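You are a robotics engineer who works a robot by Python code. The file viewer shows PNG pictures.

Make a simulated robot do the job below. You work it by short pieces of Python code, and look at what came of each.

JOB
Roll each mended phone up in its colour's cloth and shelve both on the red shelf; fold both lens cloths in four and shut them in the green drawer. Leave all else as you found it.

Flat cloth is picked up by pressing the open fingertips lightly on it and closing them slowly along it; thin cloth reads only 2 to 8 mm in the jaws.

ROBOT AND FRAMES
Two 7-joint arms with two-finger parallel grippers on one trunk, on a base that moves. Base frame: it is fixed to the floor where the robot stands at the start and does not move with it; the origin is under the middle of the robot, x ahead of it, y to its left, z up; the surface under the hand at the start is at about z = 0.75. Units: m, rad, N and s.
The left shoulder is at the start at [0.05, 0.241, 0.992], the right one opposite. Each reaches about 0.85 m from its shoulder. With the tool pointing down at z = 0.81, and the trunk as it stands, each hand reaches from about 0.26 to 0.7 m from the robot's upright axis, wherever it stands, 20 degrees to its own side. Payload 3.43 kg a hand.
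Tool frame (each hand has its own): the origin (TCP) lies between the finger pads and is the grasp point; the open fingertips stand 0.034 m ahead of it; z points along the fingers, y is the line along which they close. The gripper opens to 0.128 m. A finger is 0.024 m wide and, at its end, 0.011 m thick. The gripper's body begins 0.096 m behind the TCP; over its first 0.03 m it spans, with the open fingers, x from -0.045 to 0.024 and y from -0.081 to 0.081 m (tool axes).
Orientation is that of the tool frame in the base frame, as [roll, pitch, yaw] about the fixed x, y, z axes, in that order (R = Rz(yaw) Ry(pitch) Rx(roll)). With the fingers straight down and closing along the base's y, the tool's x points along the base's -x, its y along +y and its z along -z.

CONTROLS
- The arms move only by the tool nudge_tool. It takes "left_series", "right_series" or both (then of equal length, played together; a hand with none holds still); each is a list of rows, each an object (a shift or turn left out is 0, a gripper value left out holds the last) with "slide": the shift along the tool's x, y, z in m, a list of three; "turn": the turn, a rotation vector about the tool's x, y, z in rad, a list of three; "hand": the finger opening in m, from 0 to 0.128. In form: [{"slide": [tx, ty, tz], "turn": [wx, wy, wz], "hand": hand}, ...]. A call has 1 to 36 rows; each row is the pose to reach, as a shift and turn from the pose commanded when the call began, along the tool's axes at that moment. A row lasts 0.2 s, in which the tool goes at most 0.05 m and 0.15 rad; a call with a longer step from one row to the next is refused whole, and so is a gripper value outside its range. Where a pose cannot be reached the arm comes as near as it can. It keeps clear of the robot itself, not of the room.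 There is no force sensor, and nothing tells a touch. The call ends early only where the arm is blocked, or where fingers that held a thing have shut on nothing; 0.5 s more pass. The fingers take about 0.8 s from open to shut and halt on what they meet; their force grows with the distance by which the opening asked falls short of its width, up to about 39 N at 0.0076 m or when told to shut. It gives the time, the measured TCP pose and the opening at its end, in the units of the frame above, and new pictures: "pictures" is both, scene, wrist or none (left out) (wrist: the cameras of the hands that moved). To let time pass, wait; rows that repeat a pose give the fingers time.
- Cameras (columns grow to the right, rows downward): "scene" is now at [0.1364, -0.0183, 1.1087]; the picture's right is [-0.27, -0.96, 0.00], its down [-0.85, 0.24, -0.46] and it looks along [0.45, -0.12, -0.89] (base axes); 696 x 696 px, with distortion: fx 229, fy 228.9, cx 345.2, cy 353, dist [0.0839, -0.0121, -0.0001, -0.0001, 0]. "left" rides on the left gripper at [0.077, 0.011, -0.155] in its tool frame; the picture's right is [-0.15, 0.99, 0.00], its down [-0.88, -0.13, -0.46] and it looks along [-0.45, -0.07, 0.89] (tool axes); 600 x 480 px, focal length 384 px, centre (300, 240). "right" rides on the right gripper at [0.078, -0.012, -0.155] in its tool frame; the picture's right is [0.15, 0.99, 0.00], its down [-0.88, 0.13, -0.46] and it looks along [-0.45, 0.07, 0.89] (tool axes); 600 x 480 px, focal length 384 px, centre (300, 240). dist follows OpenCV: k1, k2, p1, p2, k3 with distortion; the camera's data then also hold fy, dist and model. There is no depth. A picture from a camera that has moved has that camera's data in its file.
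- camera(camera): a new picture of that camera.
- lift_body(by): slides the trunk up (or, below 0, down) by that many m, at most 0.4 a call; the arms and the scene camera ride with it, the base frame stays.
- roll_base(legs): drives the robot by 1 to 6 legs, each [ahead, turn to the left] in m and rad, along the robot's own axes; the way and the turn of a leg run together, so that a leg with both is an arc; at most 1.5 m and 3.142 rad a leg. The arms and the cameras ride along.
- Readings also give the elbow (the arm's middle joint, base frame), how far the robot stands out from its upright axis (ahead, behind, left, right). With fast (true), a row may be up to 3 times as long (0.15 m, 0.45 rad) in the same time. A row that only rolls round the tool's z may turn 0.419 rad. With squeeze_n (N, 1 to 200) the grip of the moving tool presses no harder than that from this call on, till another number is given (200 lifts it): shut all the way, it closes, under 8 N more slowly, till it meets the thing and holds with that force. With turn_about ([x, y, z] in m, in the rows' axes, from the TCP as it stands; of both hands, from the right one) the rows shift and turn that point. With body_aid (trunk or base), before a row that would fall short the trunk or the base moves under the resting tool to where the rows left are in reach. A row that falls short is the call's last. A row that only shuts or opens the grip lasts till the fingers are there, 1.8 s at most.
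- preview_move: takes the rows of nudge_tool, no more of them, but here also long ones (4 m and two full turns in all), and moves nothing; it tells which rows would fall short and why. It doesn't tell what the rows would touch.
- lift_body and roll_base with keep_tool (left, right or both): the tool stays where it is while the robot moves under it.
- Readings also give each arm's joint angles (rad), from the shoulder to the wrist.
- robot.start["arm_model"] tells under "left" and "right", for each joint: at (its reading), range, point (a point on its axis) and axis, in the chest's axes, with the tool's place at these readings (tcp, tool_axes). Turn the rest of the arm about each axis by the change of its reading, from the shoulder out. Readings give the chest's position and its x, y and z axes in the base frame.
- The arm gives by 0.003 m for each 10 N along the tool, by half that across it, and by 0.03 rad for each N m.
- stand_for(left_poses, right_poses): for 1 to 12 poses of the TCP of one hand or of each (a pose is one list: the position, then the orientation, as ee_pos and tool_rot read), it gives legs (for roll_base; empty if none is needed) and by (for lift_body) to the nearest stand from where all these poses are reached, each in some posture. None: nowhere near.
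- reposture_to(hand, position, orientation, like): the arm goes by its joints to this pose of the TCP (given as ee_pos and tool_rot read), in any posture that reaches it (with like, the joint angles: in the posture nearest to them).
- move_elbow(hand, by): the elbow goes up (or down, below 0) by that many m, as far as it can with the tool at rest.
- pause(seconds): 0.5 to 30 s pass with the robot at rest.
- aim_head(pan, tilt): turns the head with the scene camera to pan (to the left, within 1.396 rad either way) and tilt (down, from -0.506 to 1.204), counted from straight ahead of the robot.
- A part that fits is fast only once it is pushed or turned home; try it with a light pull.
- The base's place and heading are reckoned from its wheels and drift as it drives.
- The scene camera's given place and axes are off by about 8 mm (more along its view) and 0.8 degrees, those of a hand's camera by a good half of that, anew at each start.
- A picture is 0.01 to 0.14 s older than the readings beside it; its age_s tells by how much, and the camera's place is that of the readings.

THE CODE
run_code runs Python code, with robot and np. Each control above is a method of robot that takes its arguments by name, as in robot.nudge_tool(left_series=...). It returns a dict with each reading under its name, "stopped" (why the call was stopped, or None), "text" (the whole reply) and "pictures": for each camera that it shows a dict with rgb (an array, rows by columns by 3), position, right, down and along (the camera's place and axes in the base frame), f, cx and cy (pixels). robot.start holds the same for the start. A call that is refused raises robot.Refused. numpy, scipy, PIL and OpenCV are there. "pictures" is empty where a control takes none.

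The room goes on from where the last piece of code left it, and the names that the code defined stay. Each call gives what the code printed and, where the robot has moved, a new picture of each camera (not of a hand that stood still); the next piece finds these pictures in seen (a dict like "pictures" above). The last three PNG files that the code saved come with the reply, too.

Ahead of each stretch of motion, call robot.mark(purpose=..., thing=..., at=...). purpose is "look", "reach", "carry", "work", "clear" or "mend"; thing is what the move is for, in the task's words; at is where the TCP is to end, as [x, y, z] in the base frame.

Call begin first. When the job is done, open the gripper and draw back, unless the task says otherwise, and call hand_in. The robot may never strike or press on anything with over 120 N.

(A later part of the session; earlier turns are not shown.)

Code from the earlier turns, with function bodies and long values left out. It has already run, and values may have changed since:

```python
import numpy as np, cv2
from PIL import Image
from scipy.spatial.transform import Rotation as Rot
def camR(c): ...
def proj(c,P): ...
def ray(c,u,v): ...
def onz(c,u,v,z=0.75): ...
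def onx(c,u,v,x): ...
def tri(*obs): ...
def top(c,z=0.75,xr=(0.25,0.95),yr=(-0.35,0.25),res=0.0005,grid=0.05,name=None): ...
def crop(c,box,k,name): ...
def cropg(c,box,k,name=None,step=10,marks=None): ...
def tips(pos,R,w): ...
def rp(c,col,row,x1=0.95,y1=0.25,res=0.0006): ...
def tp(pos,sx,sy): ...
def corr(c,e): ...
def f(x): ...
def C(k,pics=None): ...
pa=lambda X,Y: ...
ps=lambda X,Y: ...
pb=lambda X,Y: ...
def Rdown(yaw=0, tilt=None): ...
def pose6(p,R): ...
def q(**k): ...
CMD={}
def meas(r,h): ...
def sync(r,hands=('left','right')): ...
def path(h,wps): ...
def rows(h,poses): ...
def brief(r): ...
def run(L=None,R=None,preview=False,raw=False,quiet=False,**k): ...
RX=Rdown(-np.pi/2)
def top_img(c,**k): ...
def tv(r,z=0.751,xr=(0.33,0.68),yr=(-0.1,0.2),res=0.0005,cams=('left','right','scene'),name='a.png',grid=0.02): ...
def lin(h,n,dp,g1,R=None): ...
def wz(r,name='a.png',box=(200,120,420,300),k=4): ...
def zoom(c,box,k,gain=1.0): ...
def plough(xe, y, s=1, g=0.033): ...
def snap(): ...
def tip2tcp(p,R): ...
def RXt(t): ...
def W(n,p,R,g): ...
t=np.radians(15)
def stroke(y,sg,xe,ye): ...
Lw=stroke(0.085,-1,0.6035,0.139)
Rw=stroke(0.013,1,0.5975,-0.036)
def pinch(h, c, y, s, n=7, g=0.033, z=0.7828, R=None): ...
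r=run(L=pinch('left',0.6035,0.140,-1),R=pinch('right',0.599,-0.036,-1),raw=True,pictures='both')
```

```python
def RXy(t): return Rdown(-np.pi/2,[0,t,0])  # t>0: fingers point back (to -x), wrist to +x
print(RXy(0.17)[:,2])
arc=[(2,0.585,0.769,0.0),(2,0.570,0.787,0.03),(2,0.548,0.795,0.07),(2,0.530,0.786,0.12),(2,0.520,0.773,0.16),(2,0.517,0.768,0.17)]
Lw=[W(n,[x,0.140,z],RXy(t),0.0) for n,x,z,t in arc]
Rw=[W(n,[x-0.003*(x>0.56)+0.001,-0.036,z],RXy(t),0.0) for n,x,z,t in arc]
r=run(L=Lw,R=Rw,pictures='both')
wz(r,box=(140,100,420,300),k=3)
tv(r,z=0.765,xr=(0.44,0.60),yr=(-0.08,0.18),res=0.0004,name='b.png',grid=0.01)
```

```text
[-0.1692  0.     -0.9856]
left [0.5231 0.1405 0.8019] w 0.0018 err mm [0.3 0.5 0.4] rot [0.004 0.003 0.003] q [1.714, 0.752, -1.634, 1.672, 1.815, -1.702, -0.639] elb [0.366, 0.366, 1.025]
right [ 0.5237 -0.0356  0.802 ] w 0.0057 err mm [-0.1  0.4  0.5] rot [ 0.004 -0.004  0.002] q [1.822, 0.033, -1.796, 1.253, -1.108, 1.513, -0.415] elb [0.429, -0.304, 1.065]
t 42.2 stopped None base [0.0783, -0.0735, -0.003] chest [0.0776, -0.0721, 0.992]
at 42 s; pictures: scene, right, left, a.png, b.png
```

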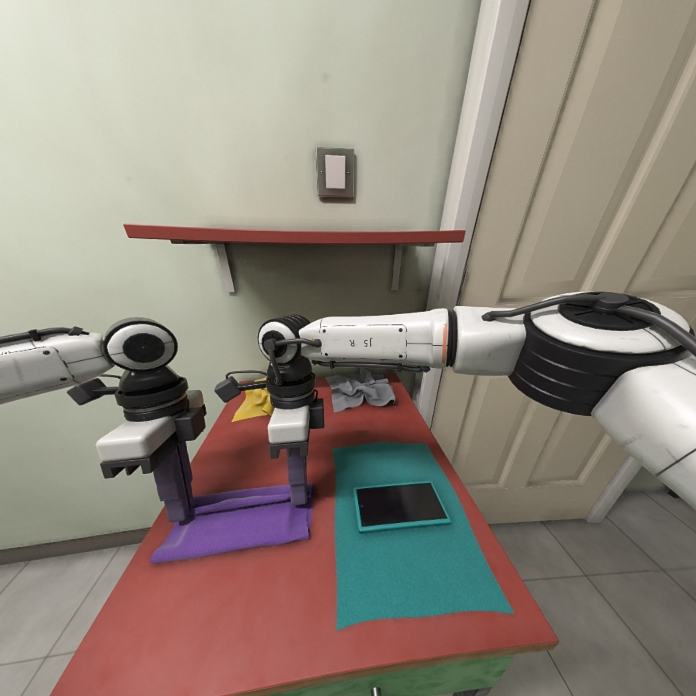

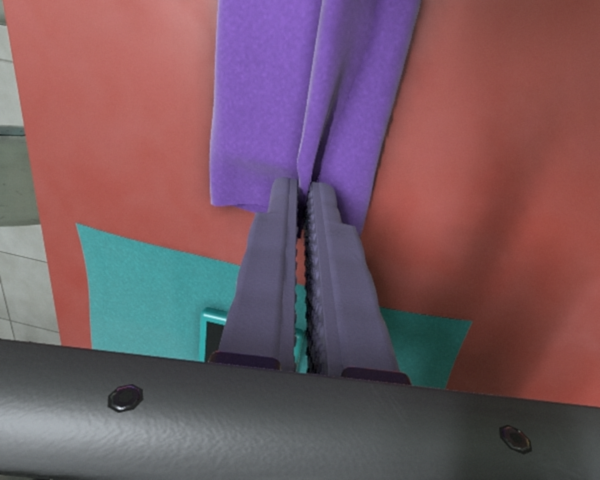

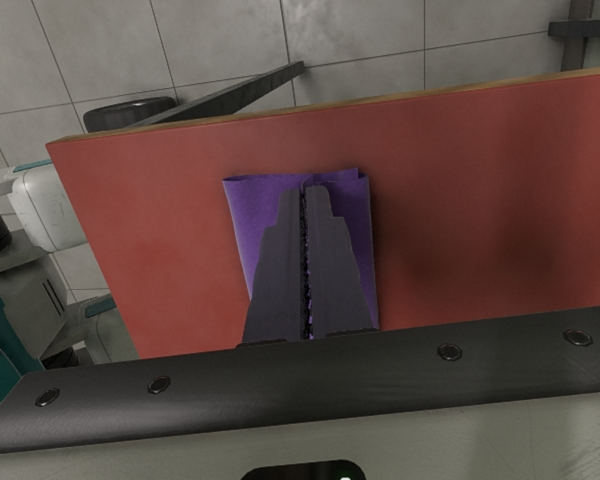

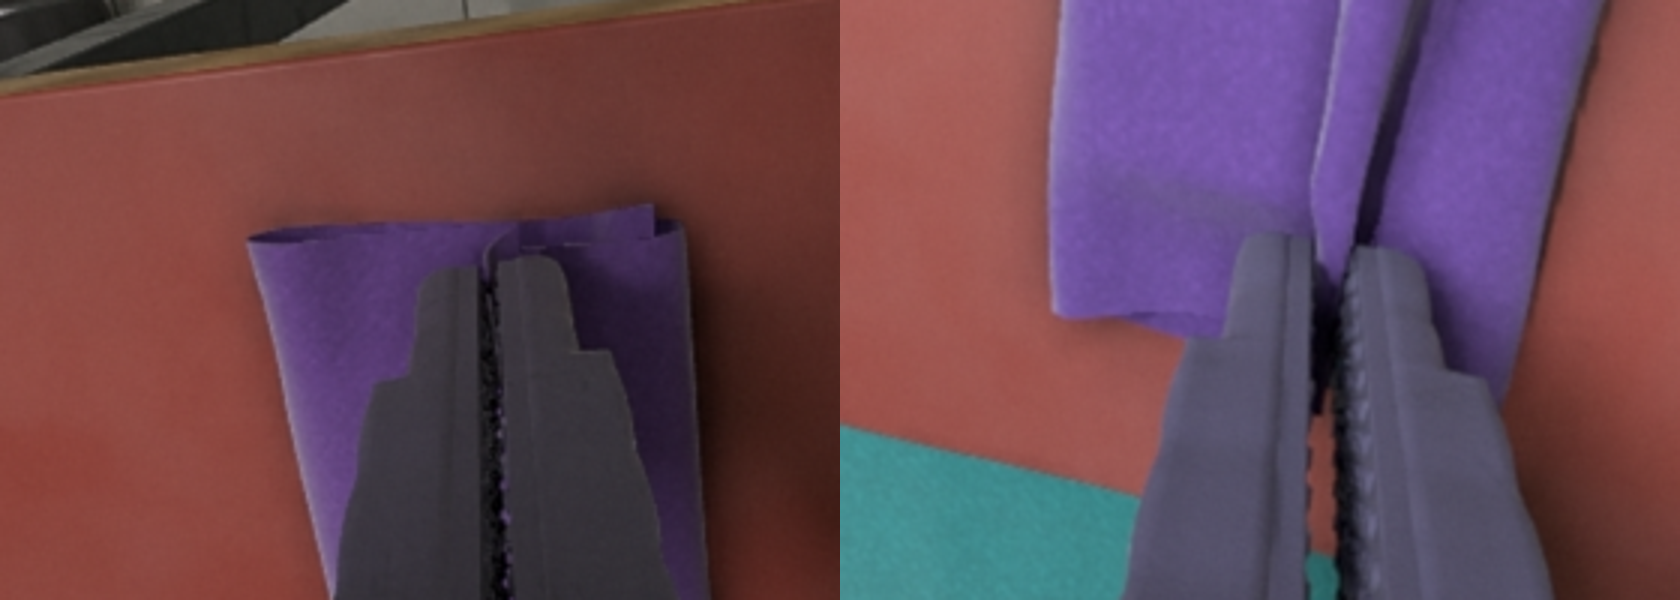

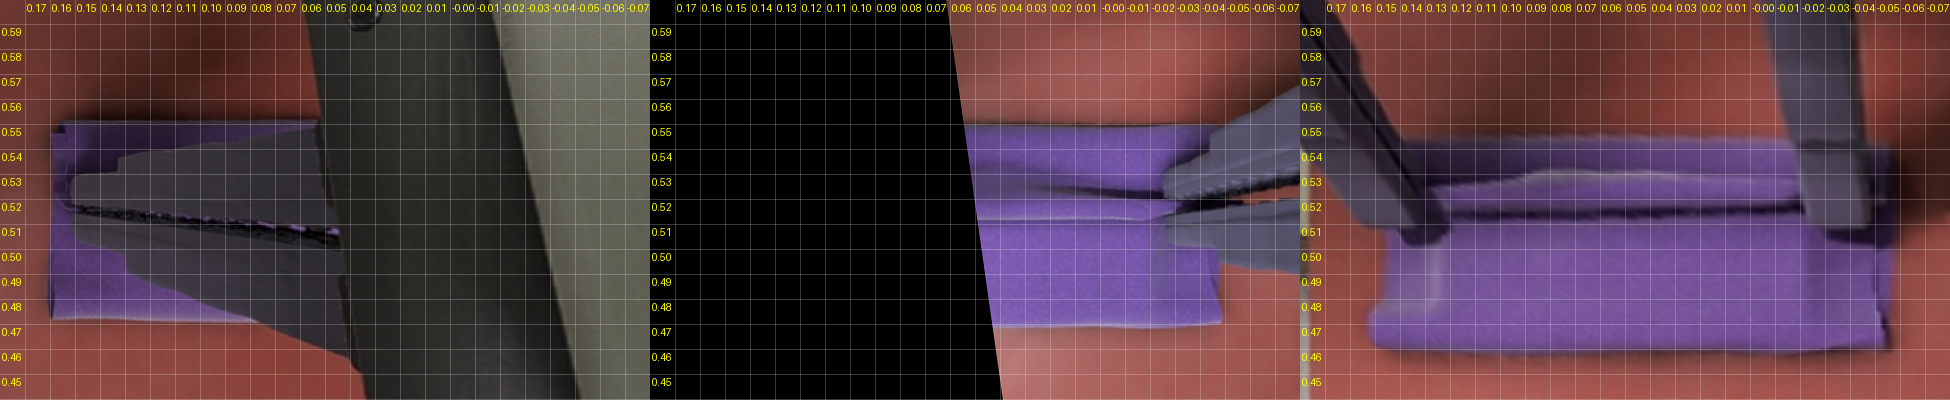

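```python
robot.mark(purpose="work",thing="lay the purple cloth's end over the phone",at=[0.508,0.14,0.803])
def release(h,s,g=0.03,n=3,dz=0):
    p,R,_=CMD[h]; ydir=R[:,1]*np.sign(R[0,1])*s
    return [(p+ydir*(g-0.004)/2*i/n+np.array([0,0,dz])*i/n,R,0.004+(g-0.004)*i/n) for i in range(1,n+1)]
r=run(L=release('left',-1,dz=-0.003),R=release('right',-1,dz=-0.003),raw=True,pictures='both')
wz(r,box=(160,100,420,300),k=3)
tv(r,z=0.765,xr=(0.44,0.60),yr=(-0.08,0.18),res=0.0004,name='b.png',grid=0.01)
```

```text
left [0.5101 0.1404 0.8008] w 0.0302 err mm [0.2 0.4 0.1] rot [0.003 0.002 0.002] q [1.712, 0.78, -1.628, 1.733, 1.815, -1.696, -0.606] elb [0.36, 0.373, 1.024]
right [ 0.5108 -0.0361  0.8011] w 0.0296 err mm [-0.1 -0.1  0.4] rot [-0.005 -0.004  0.001] q [1.831, 0.045, -1.796, 1.312, -1.108, 1.501, -0.37] elb [0.429, -0.308, 1.067]
t 43.2 stopped None base [0.0783, -0.0735, -0.003] chest [0.0775, -0.0721, 0.992]
at 43 s; pictures: scene, right, left, a.png, b.png
```

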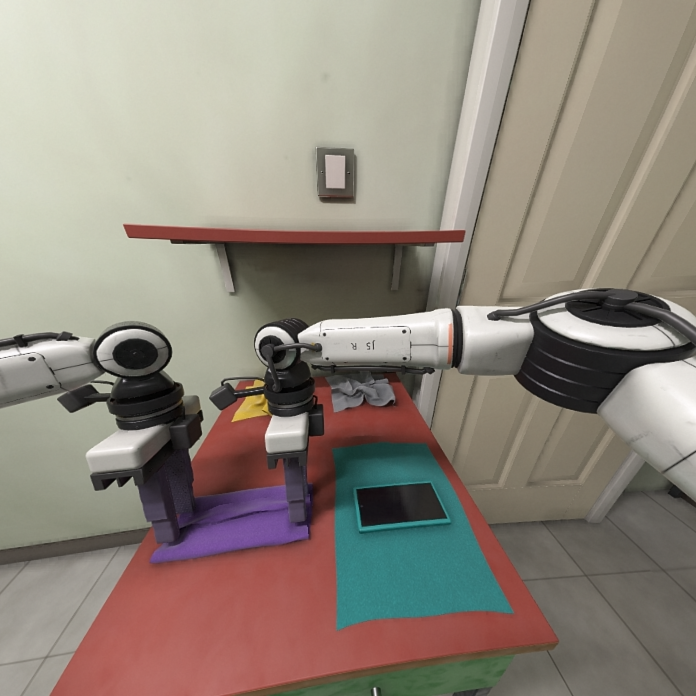

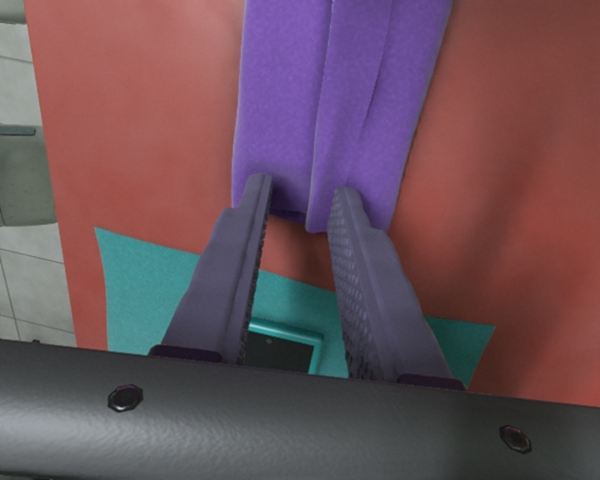

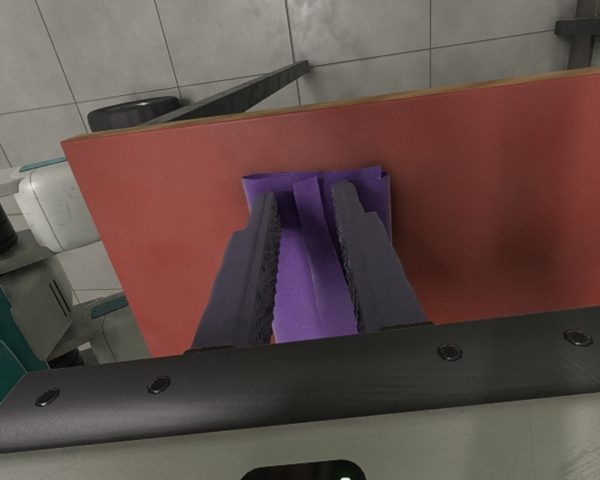

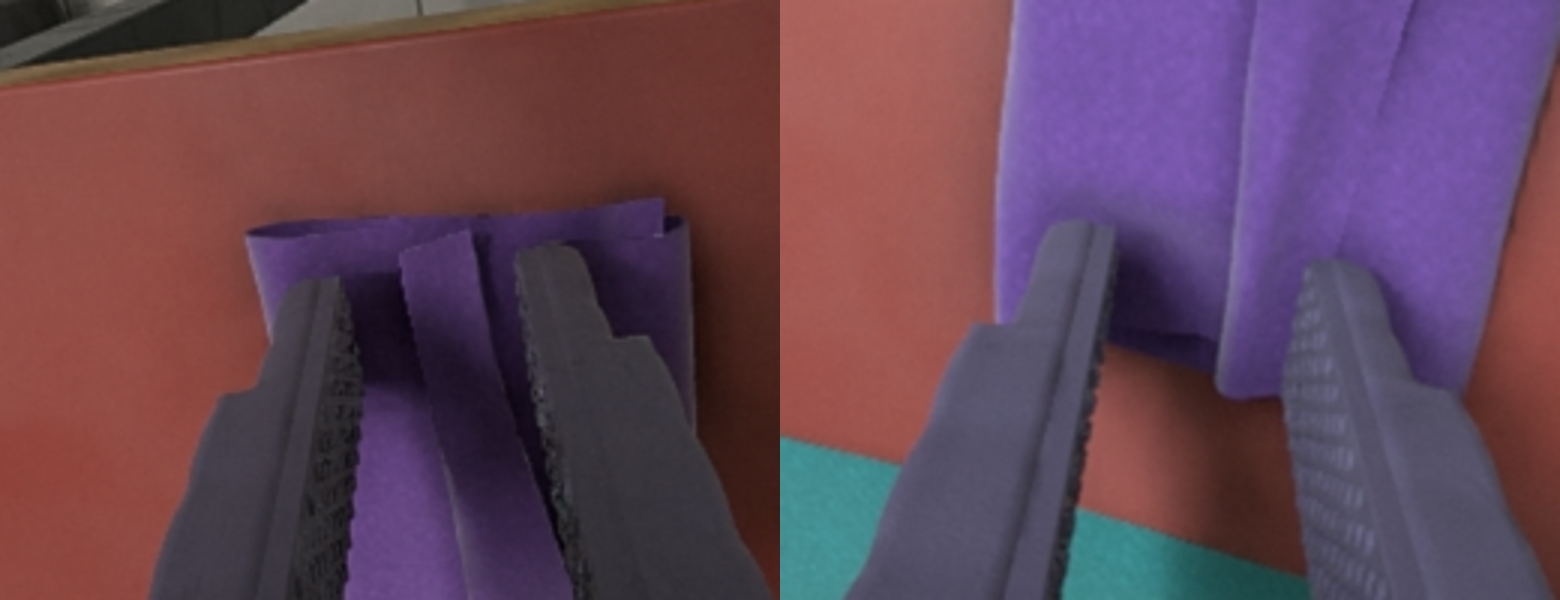

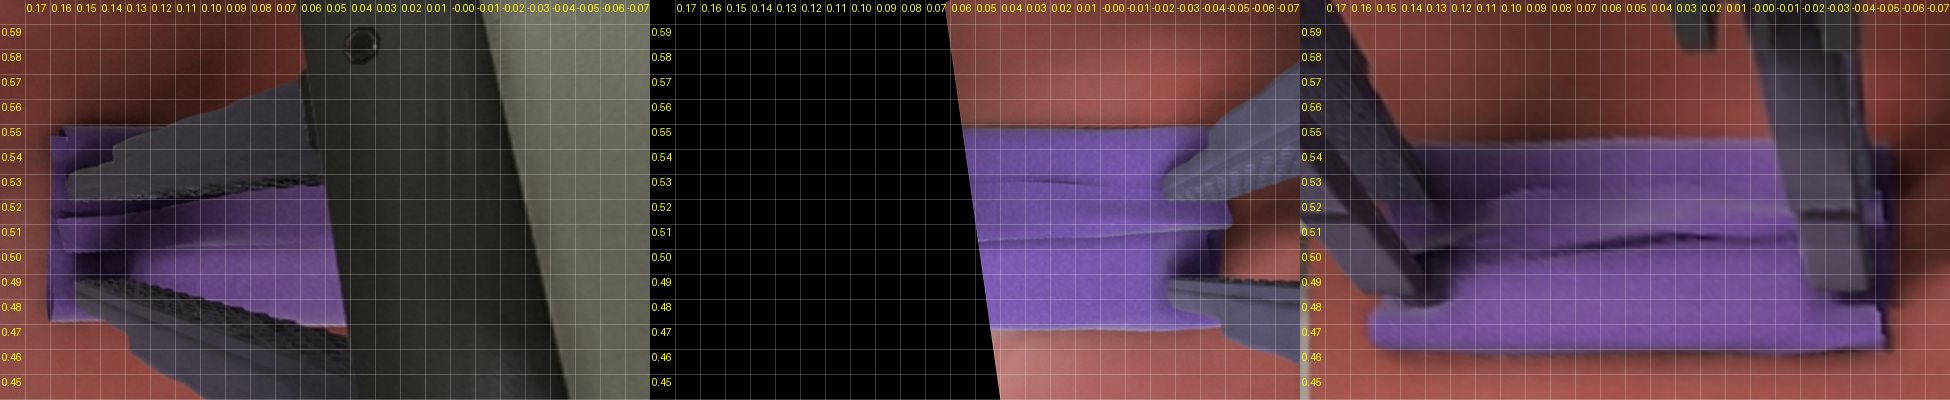

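```python
def FW(n,xf,y,zlow,R,g,sy):
    # sy: sign of tool y of the working finger; (xf,y): middle of its pad's end edge; zlow: its lowest point
    e=R@np.array([0,sy*g/2,0.034])
    low=min((R@np.array([sx*0.012,sy*(g/2+d),0.034]))[2] for sx in(-1,1) for d in(0,0.011))
    return (n,np.array([xf-e[0],y-e[1],zlow-low]),R,g)
print(RX[:,1])
def RT(tx,ty): return Rot.from_rotvec([tx,0,0]).as_matrix()@RXy(ty)
g=0.03
def flipB(y0,y1,sg,xe,xc,pre):
    R0=RXy(0.17);R1=RT(sg*0.13,0.14);R2=RT(sg*0.26,0.1)
    return pre+[FW(2,xe+0.007,y0,0.7545,R0,g,1),FW(2,xe-0.003,y0,0.755,R0,g,1),FW(2,xe-0.008,y0,0.7645,R0,g,1),FW(2,xc-0.001,y0*0.8+y1*0.2,0.769,R1,g,1),
      FW(3,xc-0.001,y1,0.7705,R2,g,1),FW(2,xc-0.013,y1,0.768,R2,g,1),FW(2,xc-0.026,y1,0.7655,R2,g,1),FW(2,xc-0.045,y1,0.7645,R2,g,1),FW(3,xc-0.065,y1,0.79,R2,g,1)]
Lw=flipB(0.141,0.085,-1,0.514,0.502,[FW(2,0.521,0.141,0.764,RXy(0.17),g,1),FW(1,0.521,0.141,0.762,RXy(0.17),g,1)])
Rw=flipB(-0.037,0.013,1,0.524,0.506,[FW(2,0.523,-0.037,0.771,RXy(0.17),g,1),FW(1,0.531,-0.037,0.769,RXy(0.17),g,1)])
robot.mark(purpose="work",thing="smooth the purple cloth's end over the phone",at=[float(v) for v in Lw[-1][1]])
r=run(L=Lw,R=Rw,pictures='both')
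tv(r,z=0.765,xr=(0.42,0.60),yr=(-0.08,0.18),res=0.0004,name='b.png',grid=0.01)
```

```text
[1. 0. 0.]
left [0.425  0.0945 0.8287] w 0.0302 err mm [-0.5  0.4  0.4] rot [ 0.005 -0.002 -0.001] q [1.738, 0.998, -1.534, 2.143, 1.936, -1.477, -0.428] elb [0.31, 0.419, 1.023]
right [0.4293 0.0041 0.8283] w 0.0296 err mm [-0.2  0.2  0. ] rot [-0.002 -0.002  0.003] q [1.883, 0.194, -1.693, 1.759, -1.164, 1.206, -0.084] elb [0.421, -0.354, 1.084]
t 48.2 stopped None base [0.0783, -0.0735, -0.003] chest [0.0776, -0.0721, 0.9913]
at 48 s; pictures: scene, right, left, b.png
```

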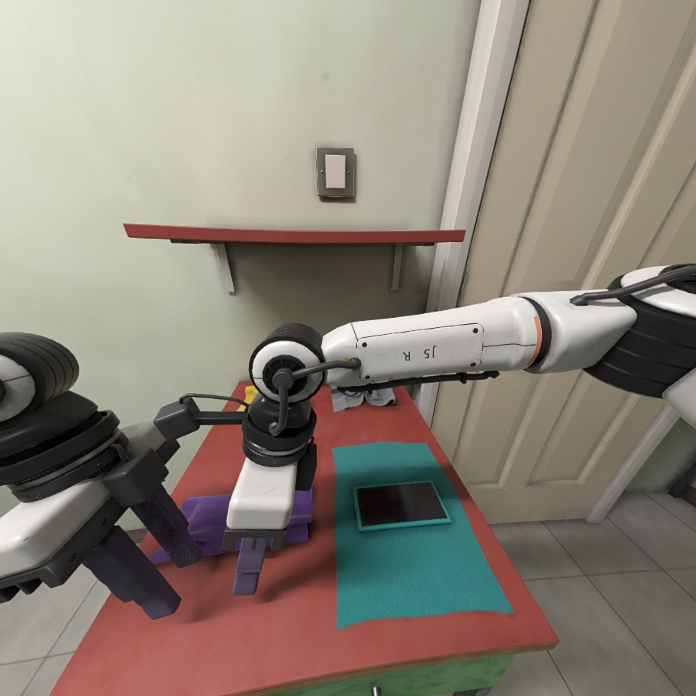

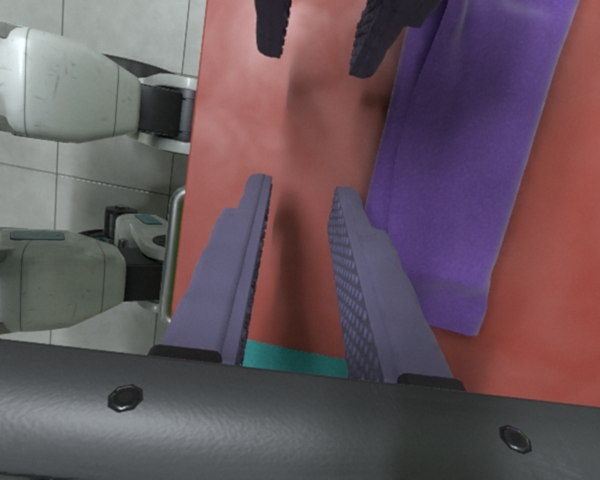

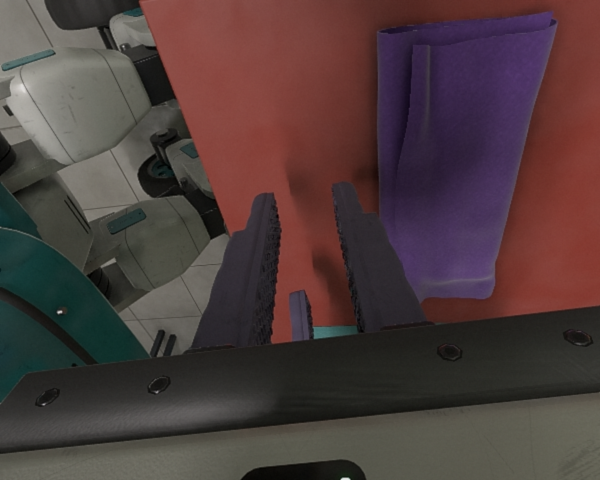

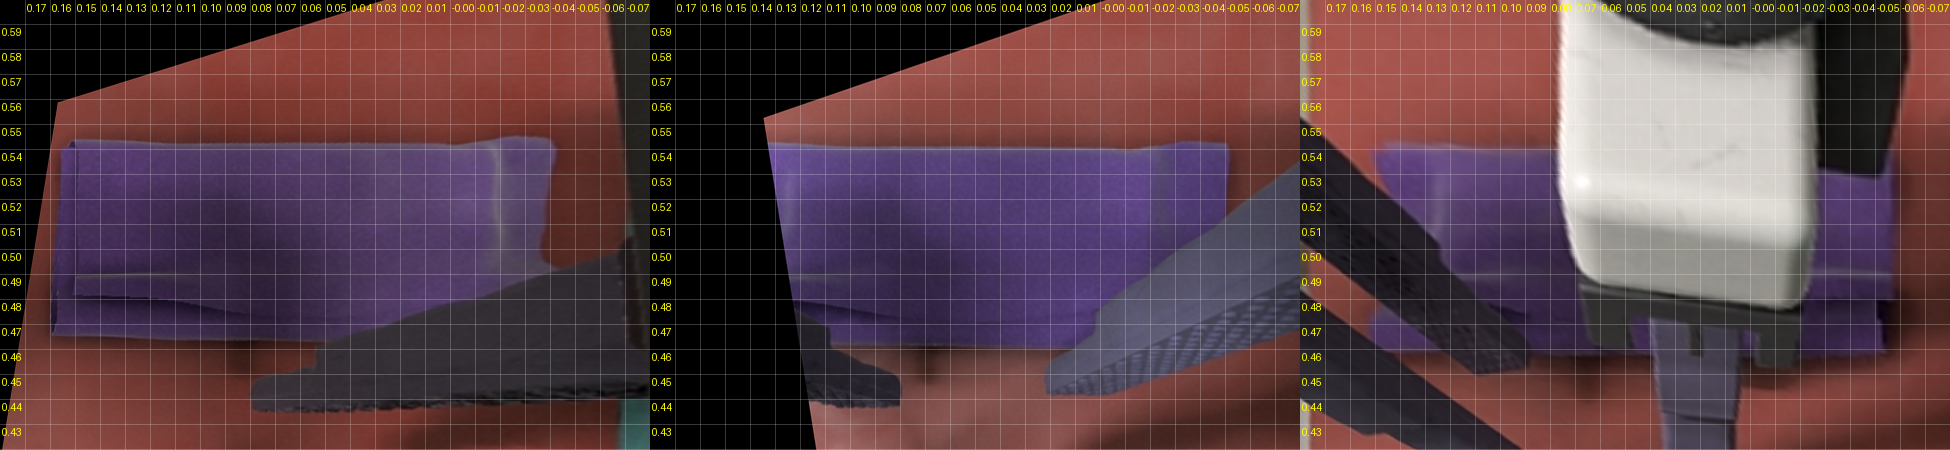

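```python
top(C('scene'),z=0.751,xr=(0.34,0.68),yr=(-0.34,-0.06),res=0.0004,grid=0.01,name='c.png')
robot.mark(purpose="reach",thing="near edge of the teal cloth",at=[0.397,-0.107,0.783])
Lw=[(8,[0.399,-0.095,0.808],RX,0.034),(2,[0.3975,-0.107,0.797],RX,0.034)]
Rw=[(8,[0.397,-0.265,0.808],RX,0.034),(2,[0.395,-0.281,0.797],RX,0.034)]
r=run(L=Lw,R=Rw,preview=True)
```

```text
left 10 max step 0.0365 0.035
right 10 max step 0.0521 0.035
every row is in reach
at 48 s; pictures: scene, c.png
```

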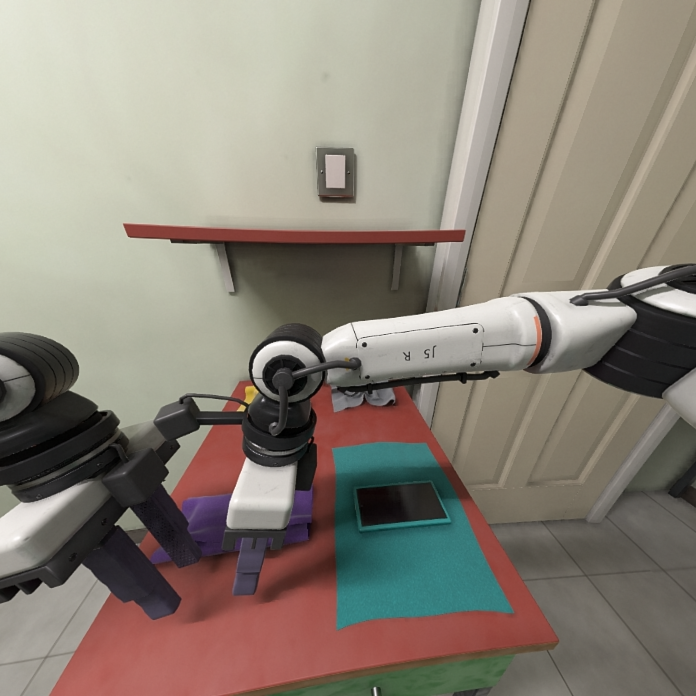

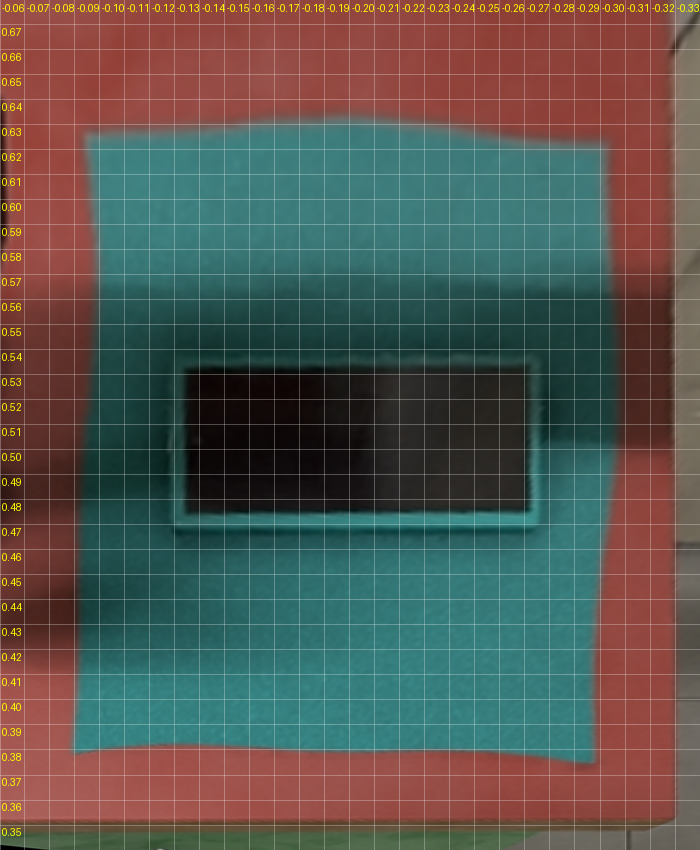

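```python
Lw=[(9,[0.401,-0.095,0.808],RX,0.034),(2,[0.3995,-0.107,0.797],RX,0.034),(3,[0.3995,-0.107,0.7828],RX,0.034)]
Rw=[(9,[0.397,-0.265,0.808],RX,0.034),(2,[0.3945,-0.281,0.797],RX,0.034),(3,[0.3945,-0.281,0.7828],RX,0.034)]
def closing(last,s,n=7,dirn=(1,0,0)):
    p,R,g=last
    b=[(p+(np.array(dirn)*s*(g-0.004)/2+np.array([0,0,0.0005]))*i/n,R,g*(1-i/n)) for i in range(1,n+1)]
    return b+[b[-1]]
a_=path('left',Lw);b_=path('right',Rw)
r=run(L=a_+closing(a_[-1],1),R=b_+closing(b_[-1],1),raw=True,pictures='both')
wz(r)
```

```text
left [ 0.4138 -0.107   0.7852] w 0.0057 err mm [-0.7  0.   1.9] rot [-0.002 -0.006 -0.004] q [1.785, 0.138, -1.674, 1.855, 1.751, -1.442, 0.122] elb [0.431, 0.192, 1.056]
right [ 0.4093 -0.2805  0.7849] w 0.0057 err mm [-0.2  0.5  1.6] rot [ 0.002 -0.002  0.003] q [1.984, 0.976, -1.915, 2.302, -1.4, 1.421, -0.3] elb [0.304, -0.559, 1.062]
t 53.9 stopped None base [0.0783, -0.0735, -0.003] chest [0.0771, -0.072, 0.9917]
at 54 s; pictures: scene, right, left, a.png
```

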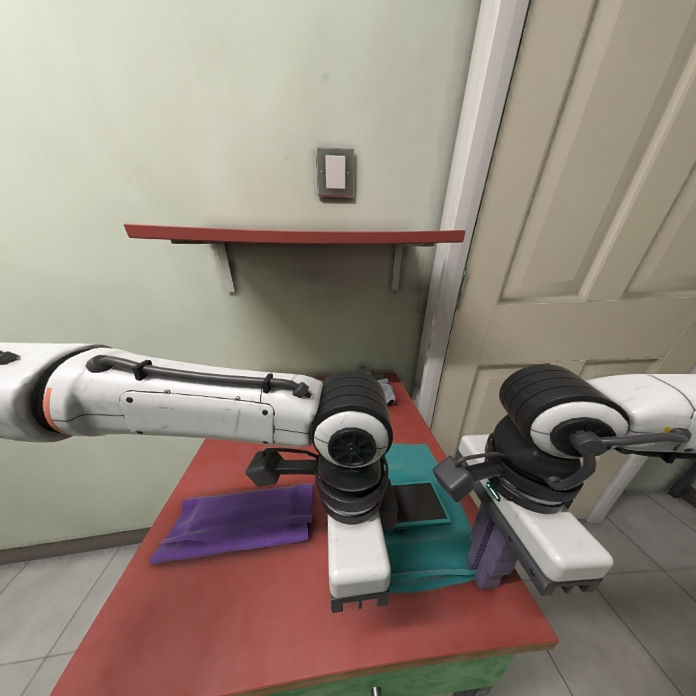

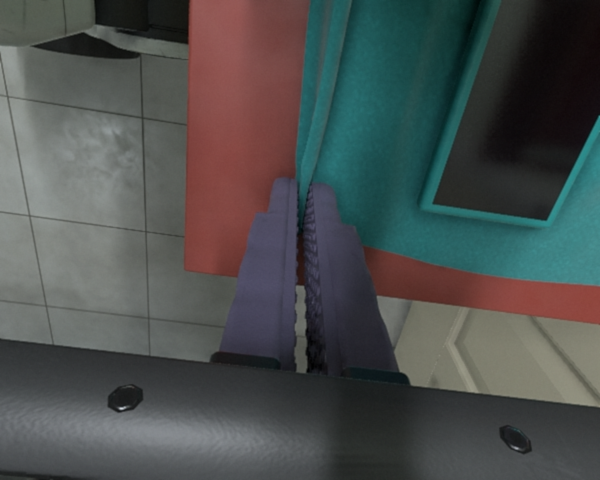

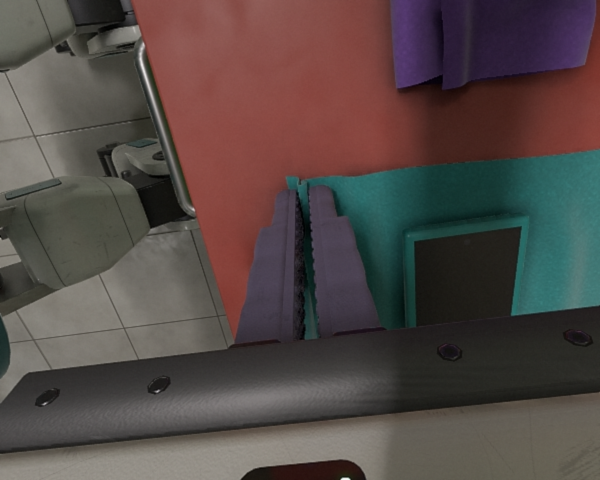

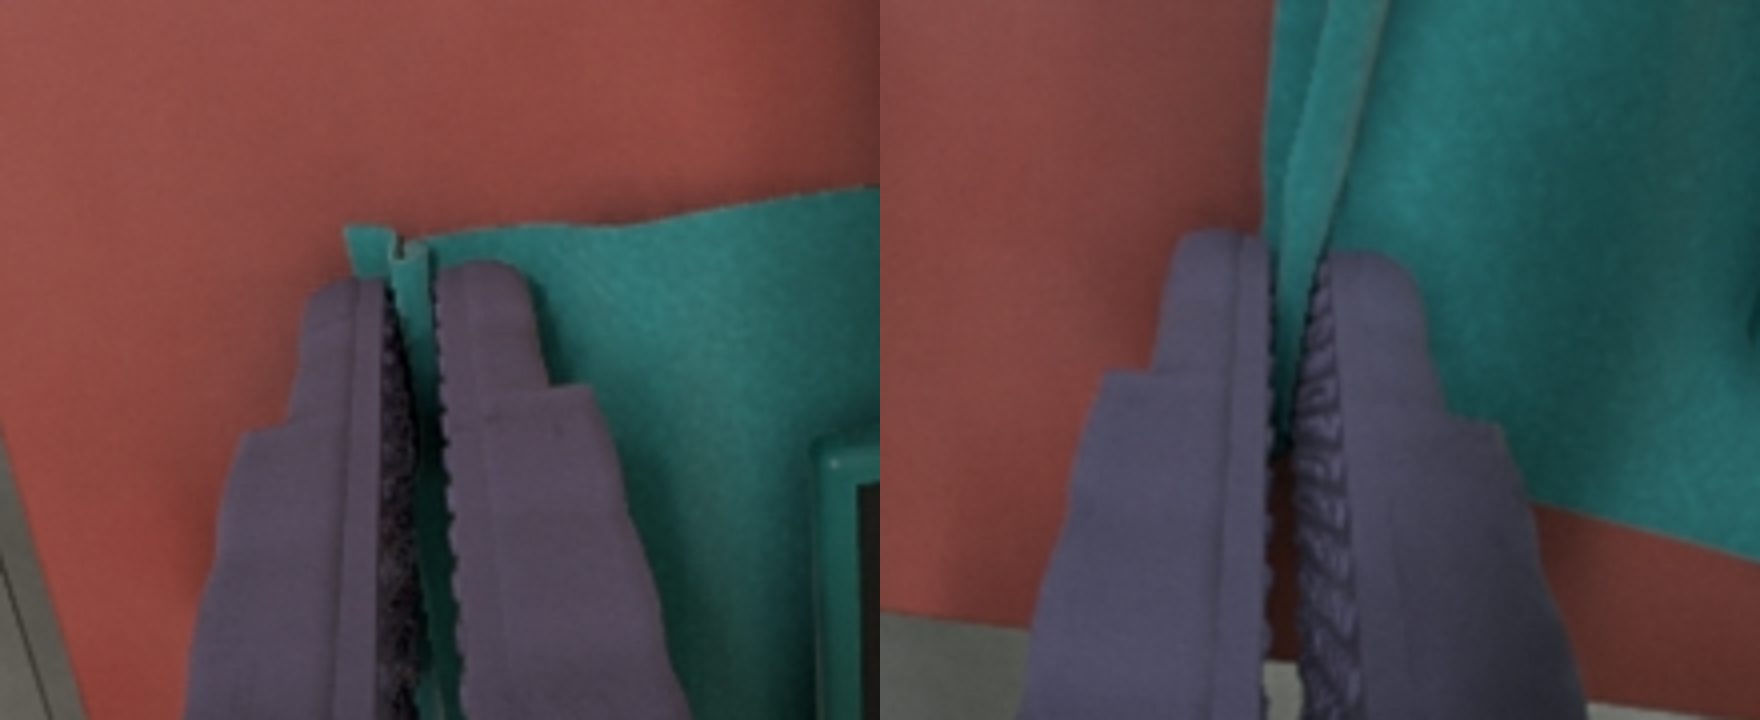

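```python
robot.mark(purpose="work",thing="roll the teal cloth over its phone",at=[0.516,-0.107,0.80])
arc=[(2,0.419,0.771,0.0),(2,0.437,0.792,-0.03),(2,0.464,0.801,-0.07),(2,0.490,0.792,-0.12),(2,0.504,0.775,-0.16),(2,0.508,0.767,-0.17)]
Lw=[W(n,[x,-0.108,z],RXy(t),0.0) for n,x,z,t in arc]
Rw=[W(n,[x+(0.002 if x>0.48 else -0.003),-0.283,z+(0.002 if 0.43<x<0.5 else 0)],RXy(t),0.0) for n,x,z,t in arc]
def release2(last,s,g=0.03,n=3,dz=-0.003):
    p,R,_=last; ydir=R[:,1]*np.sign(R[0,1])*s
    return [(p+ydir*(g-0.004)/2*i/n+np.array([0,0,dz])*i/n,R,0.004+(g-0.004)*i/n) for i in range(1,n+1)]
r=run(L=Lw,R=Rw,pictures='both')
tv(r,z=0.763,xr=(0.44,0.60),yr=(-0.33,-0.07),res=0.0004,name='b.png',grid=0.01)
print(r['left_grip_width'],r['right_grip_width'])
r=run(L=release2(CMD['left'],1),R=release2(CMD['right'],1),raw=True,pictures='both')
wz(r,box=(180,100,440,300),k=3)
tv(r,z=0.763,xr=(0.44,0.60),yr=(-0.33,-0.07),res=0.0004,name='c.png',grid=0.01)
```

```text
left [ 0.5021 -0.108   0.8003] w 0.0057 err mm [-0.1  0.  -0.2] rot [-0.002  0.    -0.002] q [1.815, 0.131, -1.702, 1.686, 1.63, -1.44, -0.024] elb [0.429, 0.19, 1.065]
right [ 0.5047 -0.2825  0.8008] w 0.0055 err mm [0.5 0.5 0.3] rot [-0.004  0.002  0.003] q [1.967, 0.895, -1.895, 2.086, -1.517, 1.379, -0.415] elb [0.322, -0.544, 1.067]
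t 56.8 stopped None base [0.0783, -0.0735, -0.003] chest [0.0775, -0.0721, 0.9928]
0.0057 0.0055
left [ 0.5151 -0.1077  0.7994] w 0.0296 err mm [ 0.   0.3 -0.3] rot [-0.002  0.    -0.002] q [1.805, 0.127, -1.703, 1.639, 1.627, -1.44, -0.068] elb [0.43, 0.189, 1.062]
right [ 0.5174 -0.283   0.7996] w 0.0294 err mm [ 0.3  0.  -0.1] rot [0.005 0.002 0.002] q [1.951, 0.883, -1.892, 2.037, -1.517, 1.368, -0.449] elb [0.326, -0.541, 1.065]
t 57.8 stopped None base [0.0783, -0.0735, -0.003] chest [0.0775, -0.0722, 0.9928]
at 58 s; pictures: scene, right, left, b.png, a.png, c.png
```

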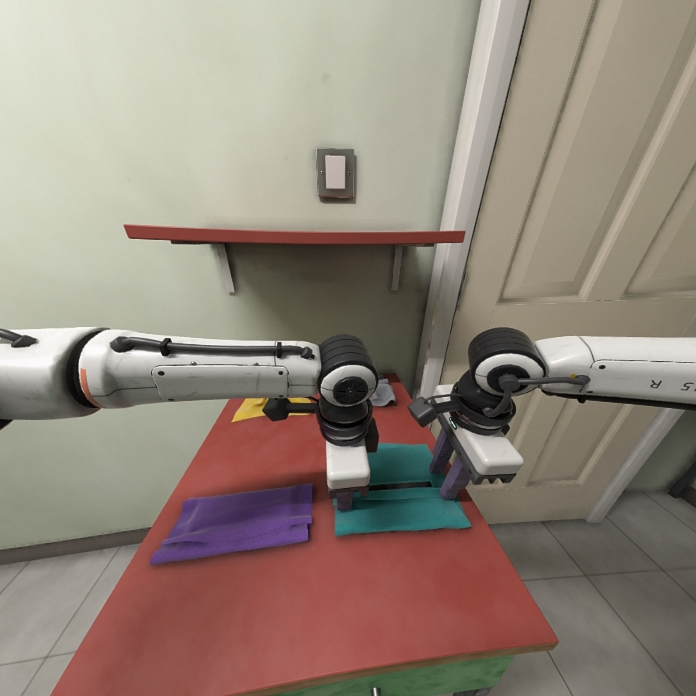

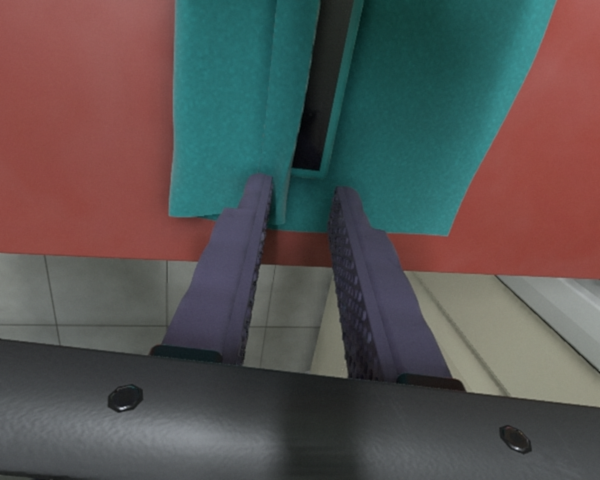

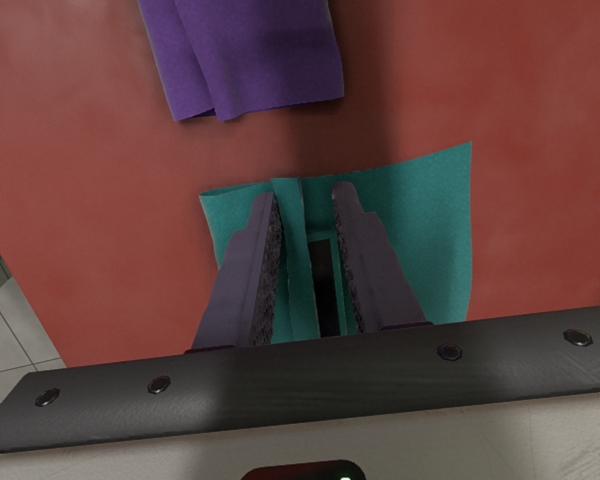

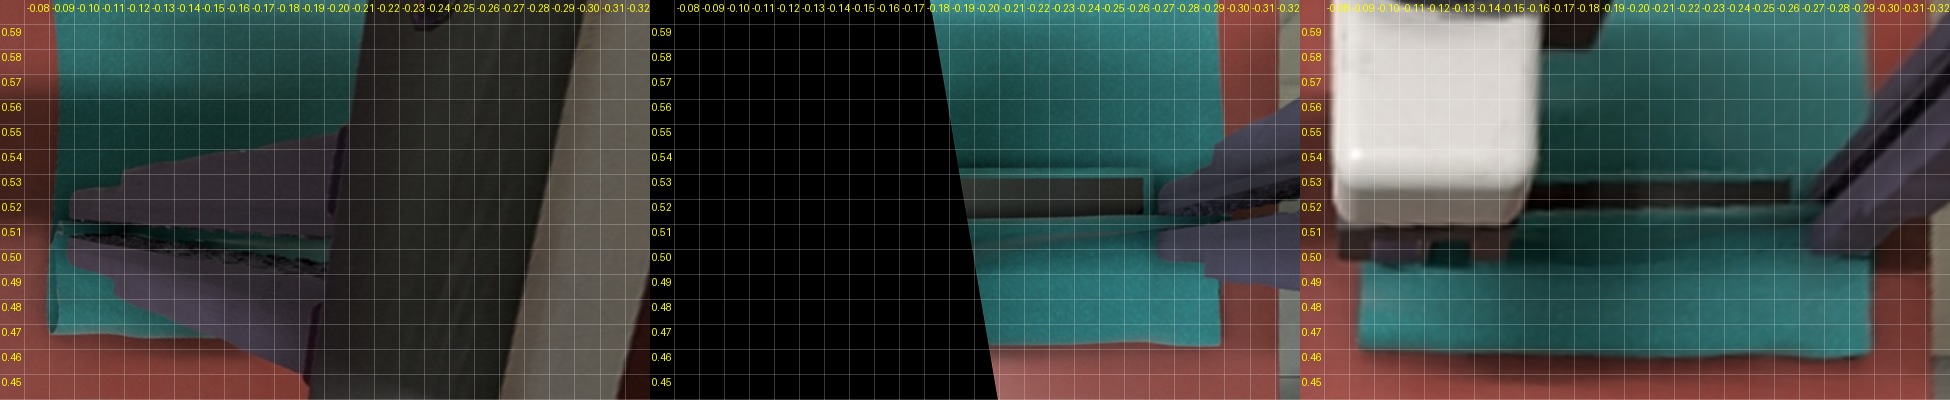

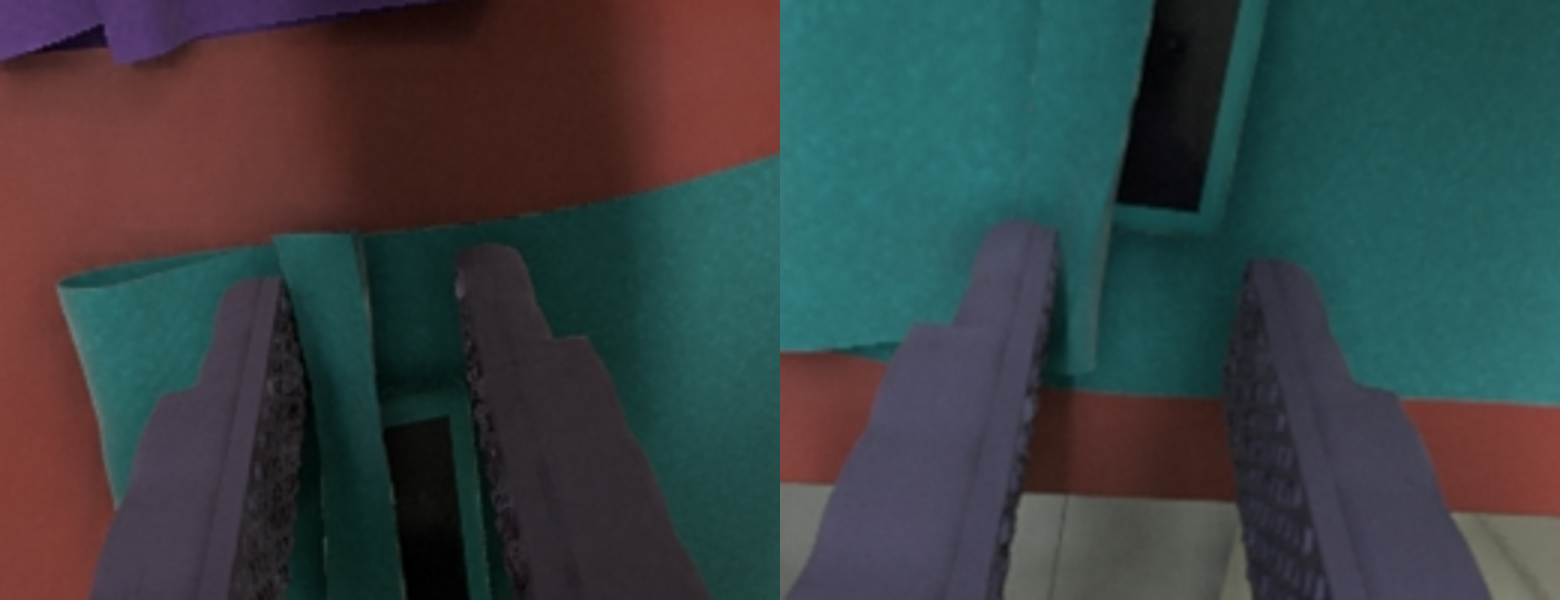

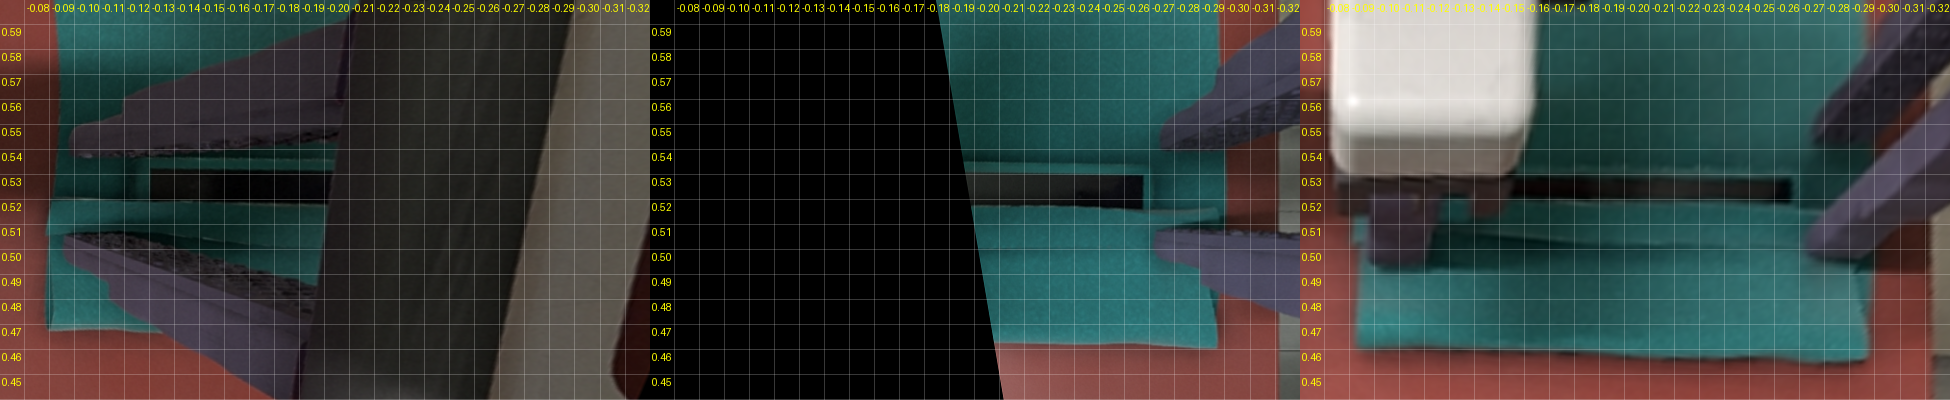

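```python
g=0.03
def flipA(y0,y1,sg,xe,xc,pre,end):
    R0=RXy(-0.17);R1=RT(sg*0.13,-0.14);R2=RT(sg*0.26,-0.1)
    return pre+[FW(2,xe-0.007,y0,0.753,R0,g,-1),FW(2,xe+0.003,y0,0.7535,R0,g,-1),FW(2,xe+0.008,y0,0.763,R0,g,-1),FW(2,xc+0.001,y0*0.8+y1*0.2,0.767,R1,g,-1),
      FW(3,xc+0.001,y1,0.7685,R2,g,-1),FW(2,xc+0.013,y1,0.7655,R2,g,-1),FW(2,xc+0.026,y1,0.763,R2,g,-1),FW(2,xc+0.043,y1,0.760,R2,g,-1),W(4,end,RX,0.034)]
Lw=flipA(-0.109,-0.163,-1,0.505,0.518,[FW(2,0.501,-0.109,0.765,RXy(-0.17),g,-1),FW(1,0.498,-0.109,0.762,RXy(-0.17),g,-1)],[0.608,-0.111,0.768])
Rw=flipA(-0.285,-0.235,1,0.500,0.516,[FW(2,0.503,-0.285,0.769,RXy(-0.17),g,-1),FW(1,0.493,-0.285,0.767,RXy(-0.17),g,-1)],[0.604,-0.286,0.768])
robot.mark(purpose="work",thing="smooth the teal cloth's end over the phone",at=[float(v) for v in Lw[-1][1]])
r=run(L=Lw,R=Rw,pictures='both')
tv(r,z=0.751,xr=(0.44,0.66),yr=(-0.33,-0.07),res=0.0004,name='b.png',grid=0.01)
```

```text
left [ 0.6077 -0.1103  0.8018] w 0.0328 err mm [-0.3  0.7 -0.2] rot [0.002 0.004 0.   ] q [1.719, -0.049, -1.672, 0.972, 1.756, -1.567, -0.557] elb [0.433, 0.134, 1.036]
right [ 0.6042 -0.286   0.8018] w 0.0325 err mm [ 0.2  0.  -0.2] rot [0.005 0.006 0.   ] q [1.873, 0.635, -1.89, 1.461, -1.307, 1.466, -0.798] elb [0.378, -0.482, 1.064]
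t 63.0 stopped None base [0.0783, -0.0735, -0.003] chest [0.0775, -0.0721, 0.9927]
at 63 s; pictures: scene, right, left, b.png
```

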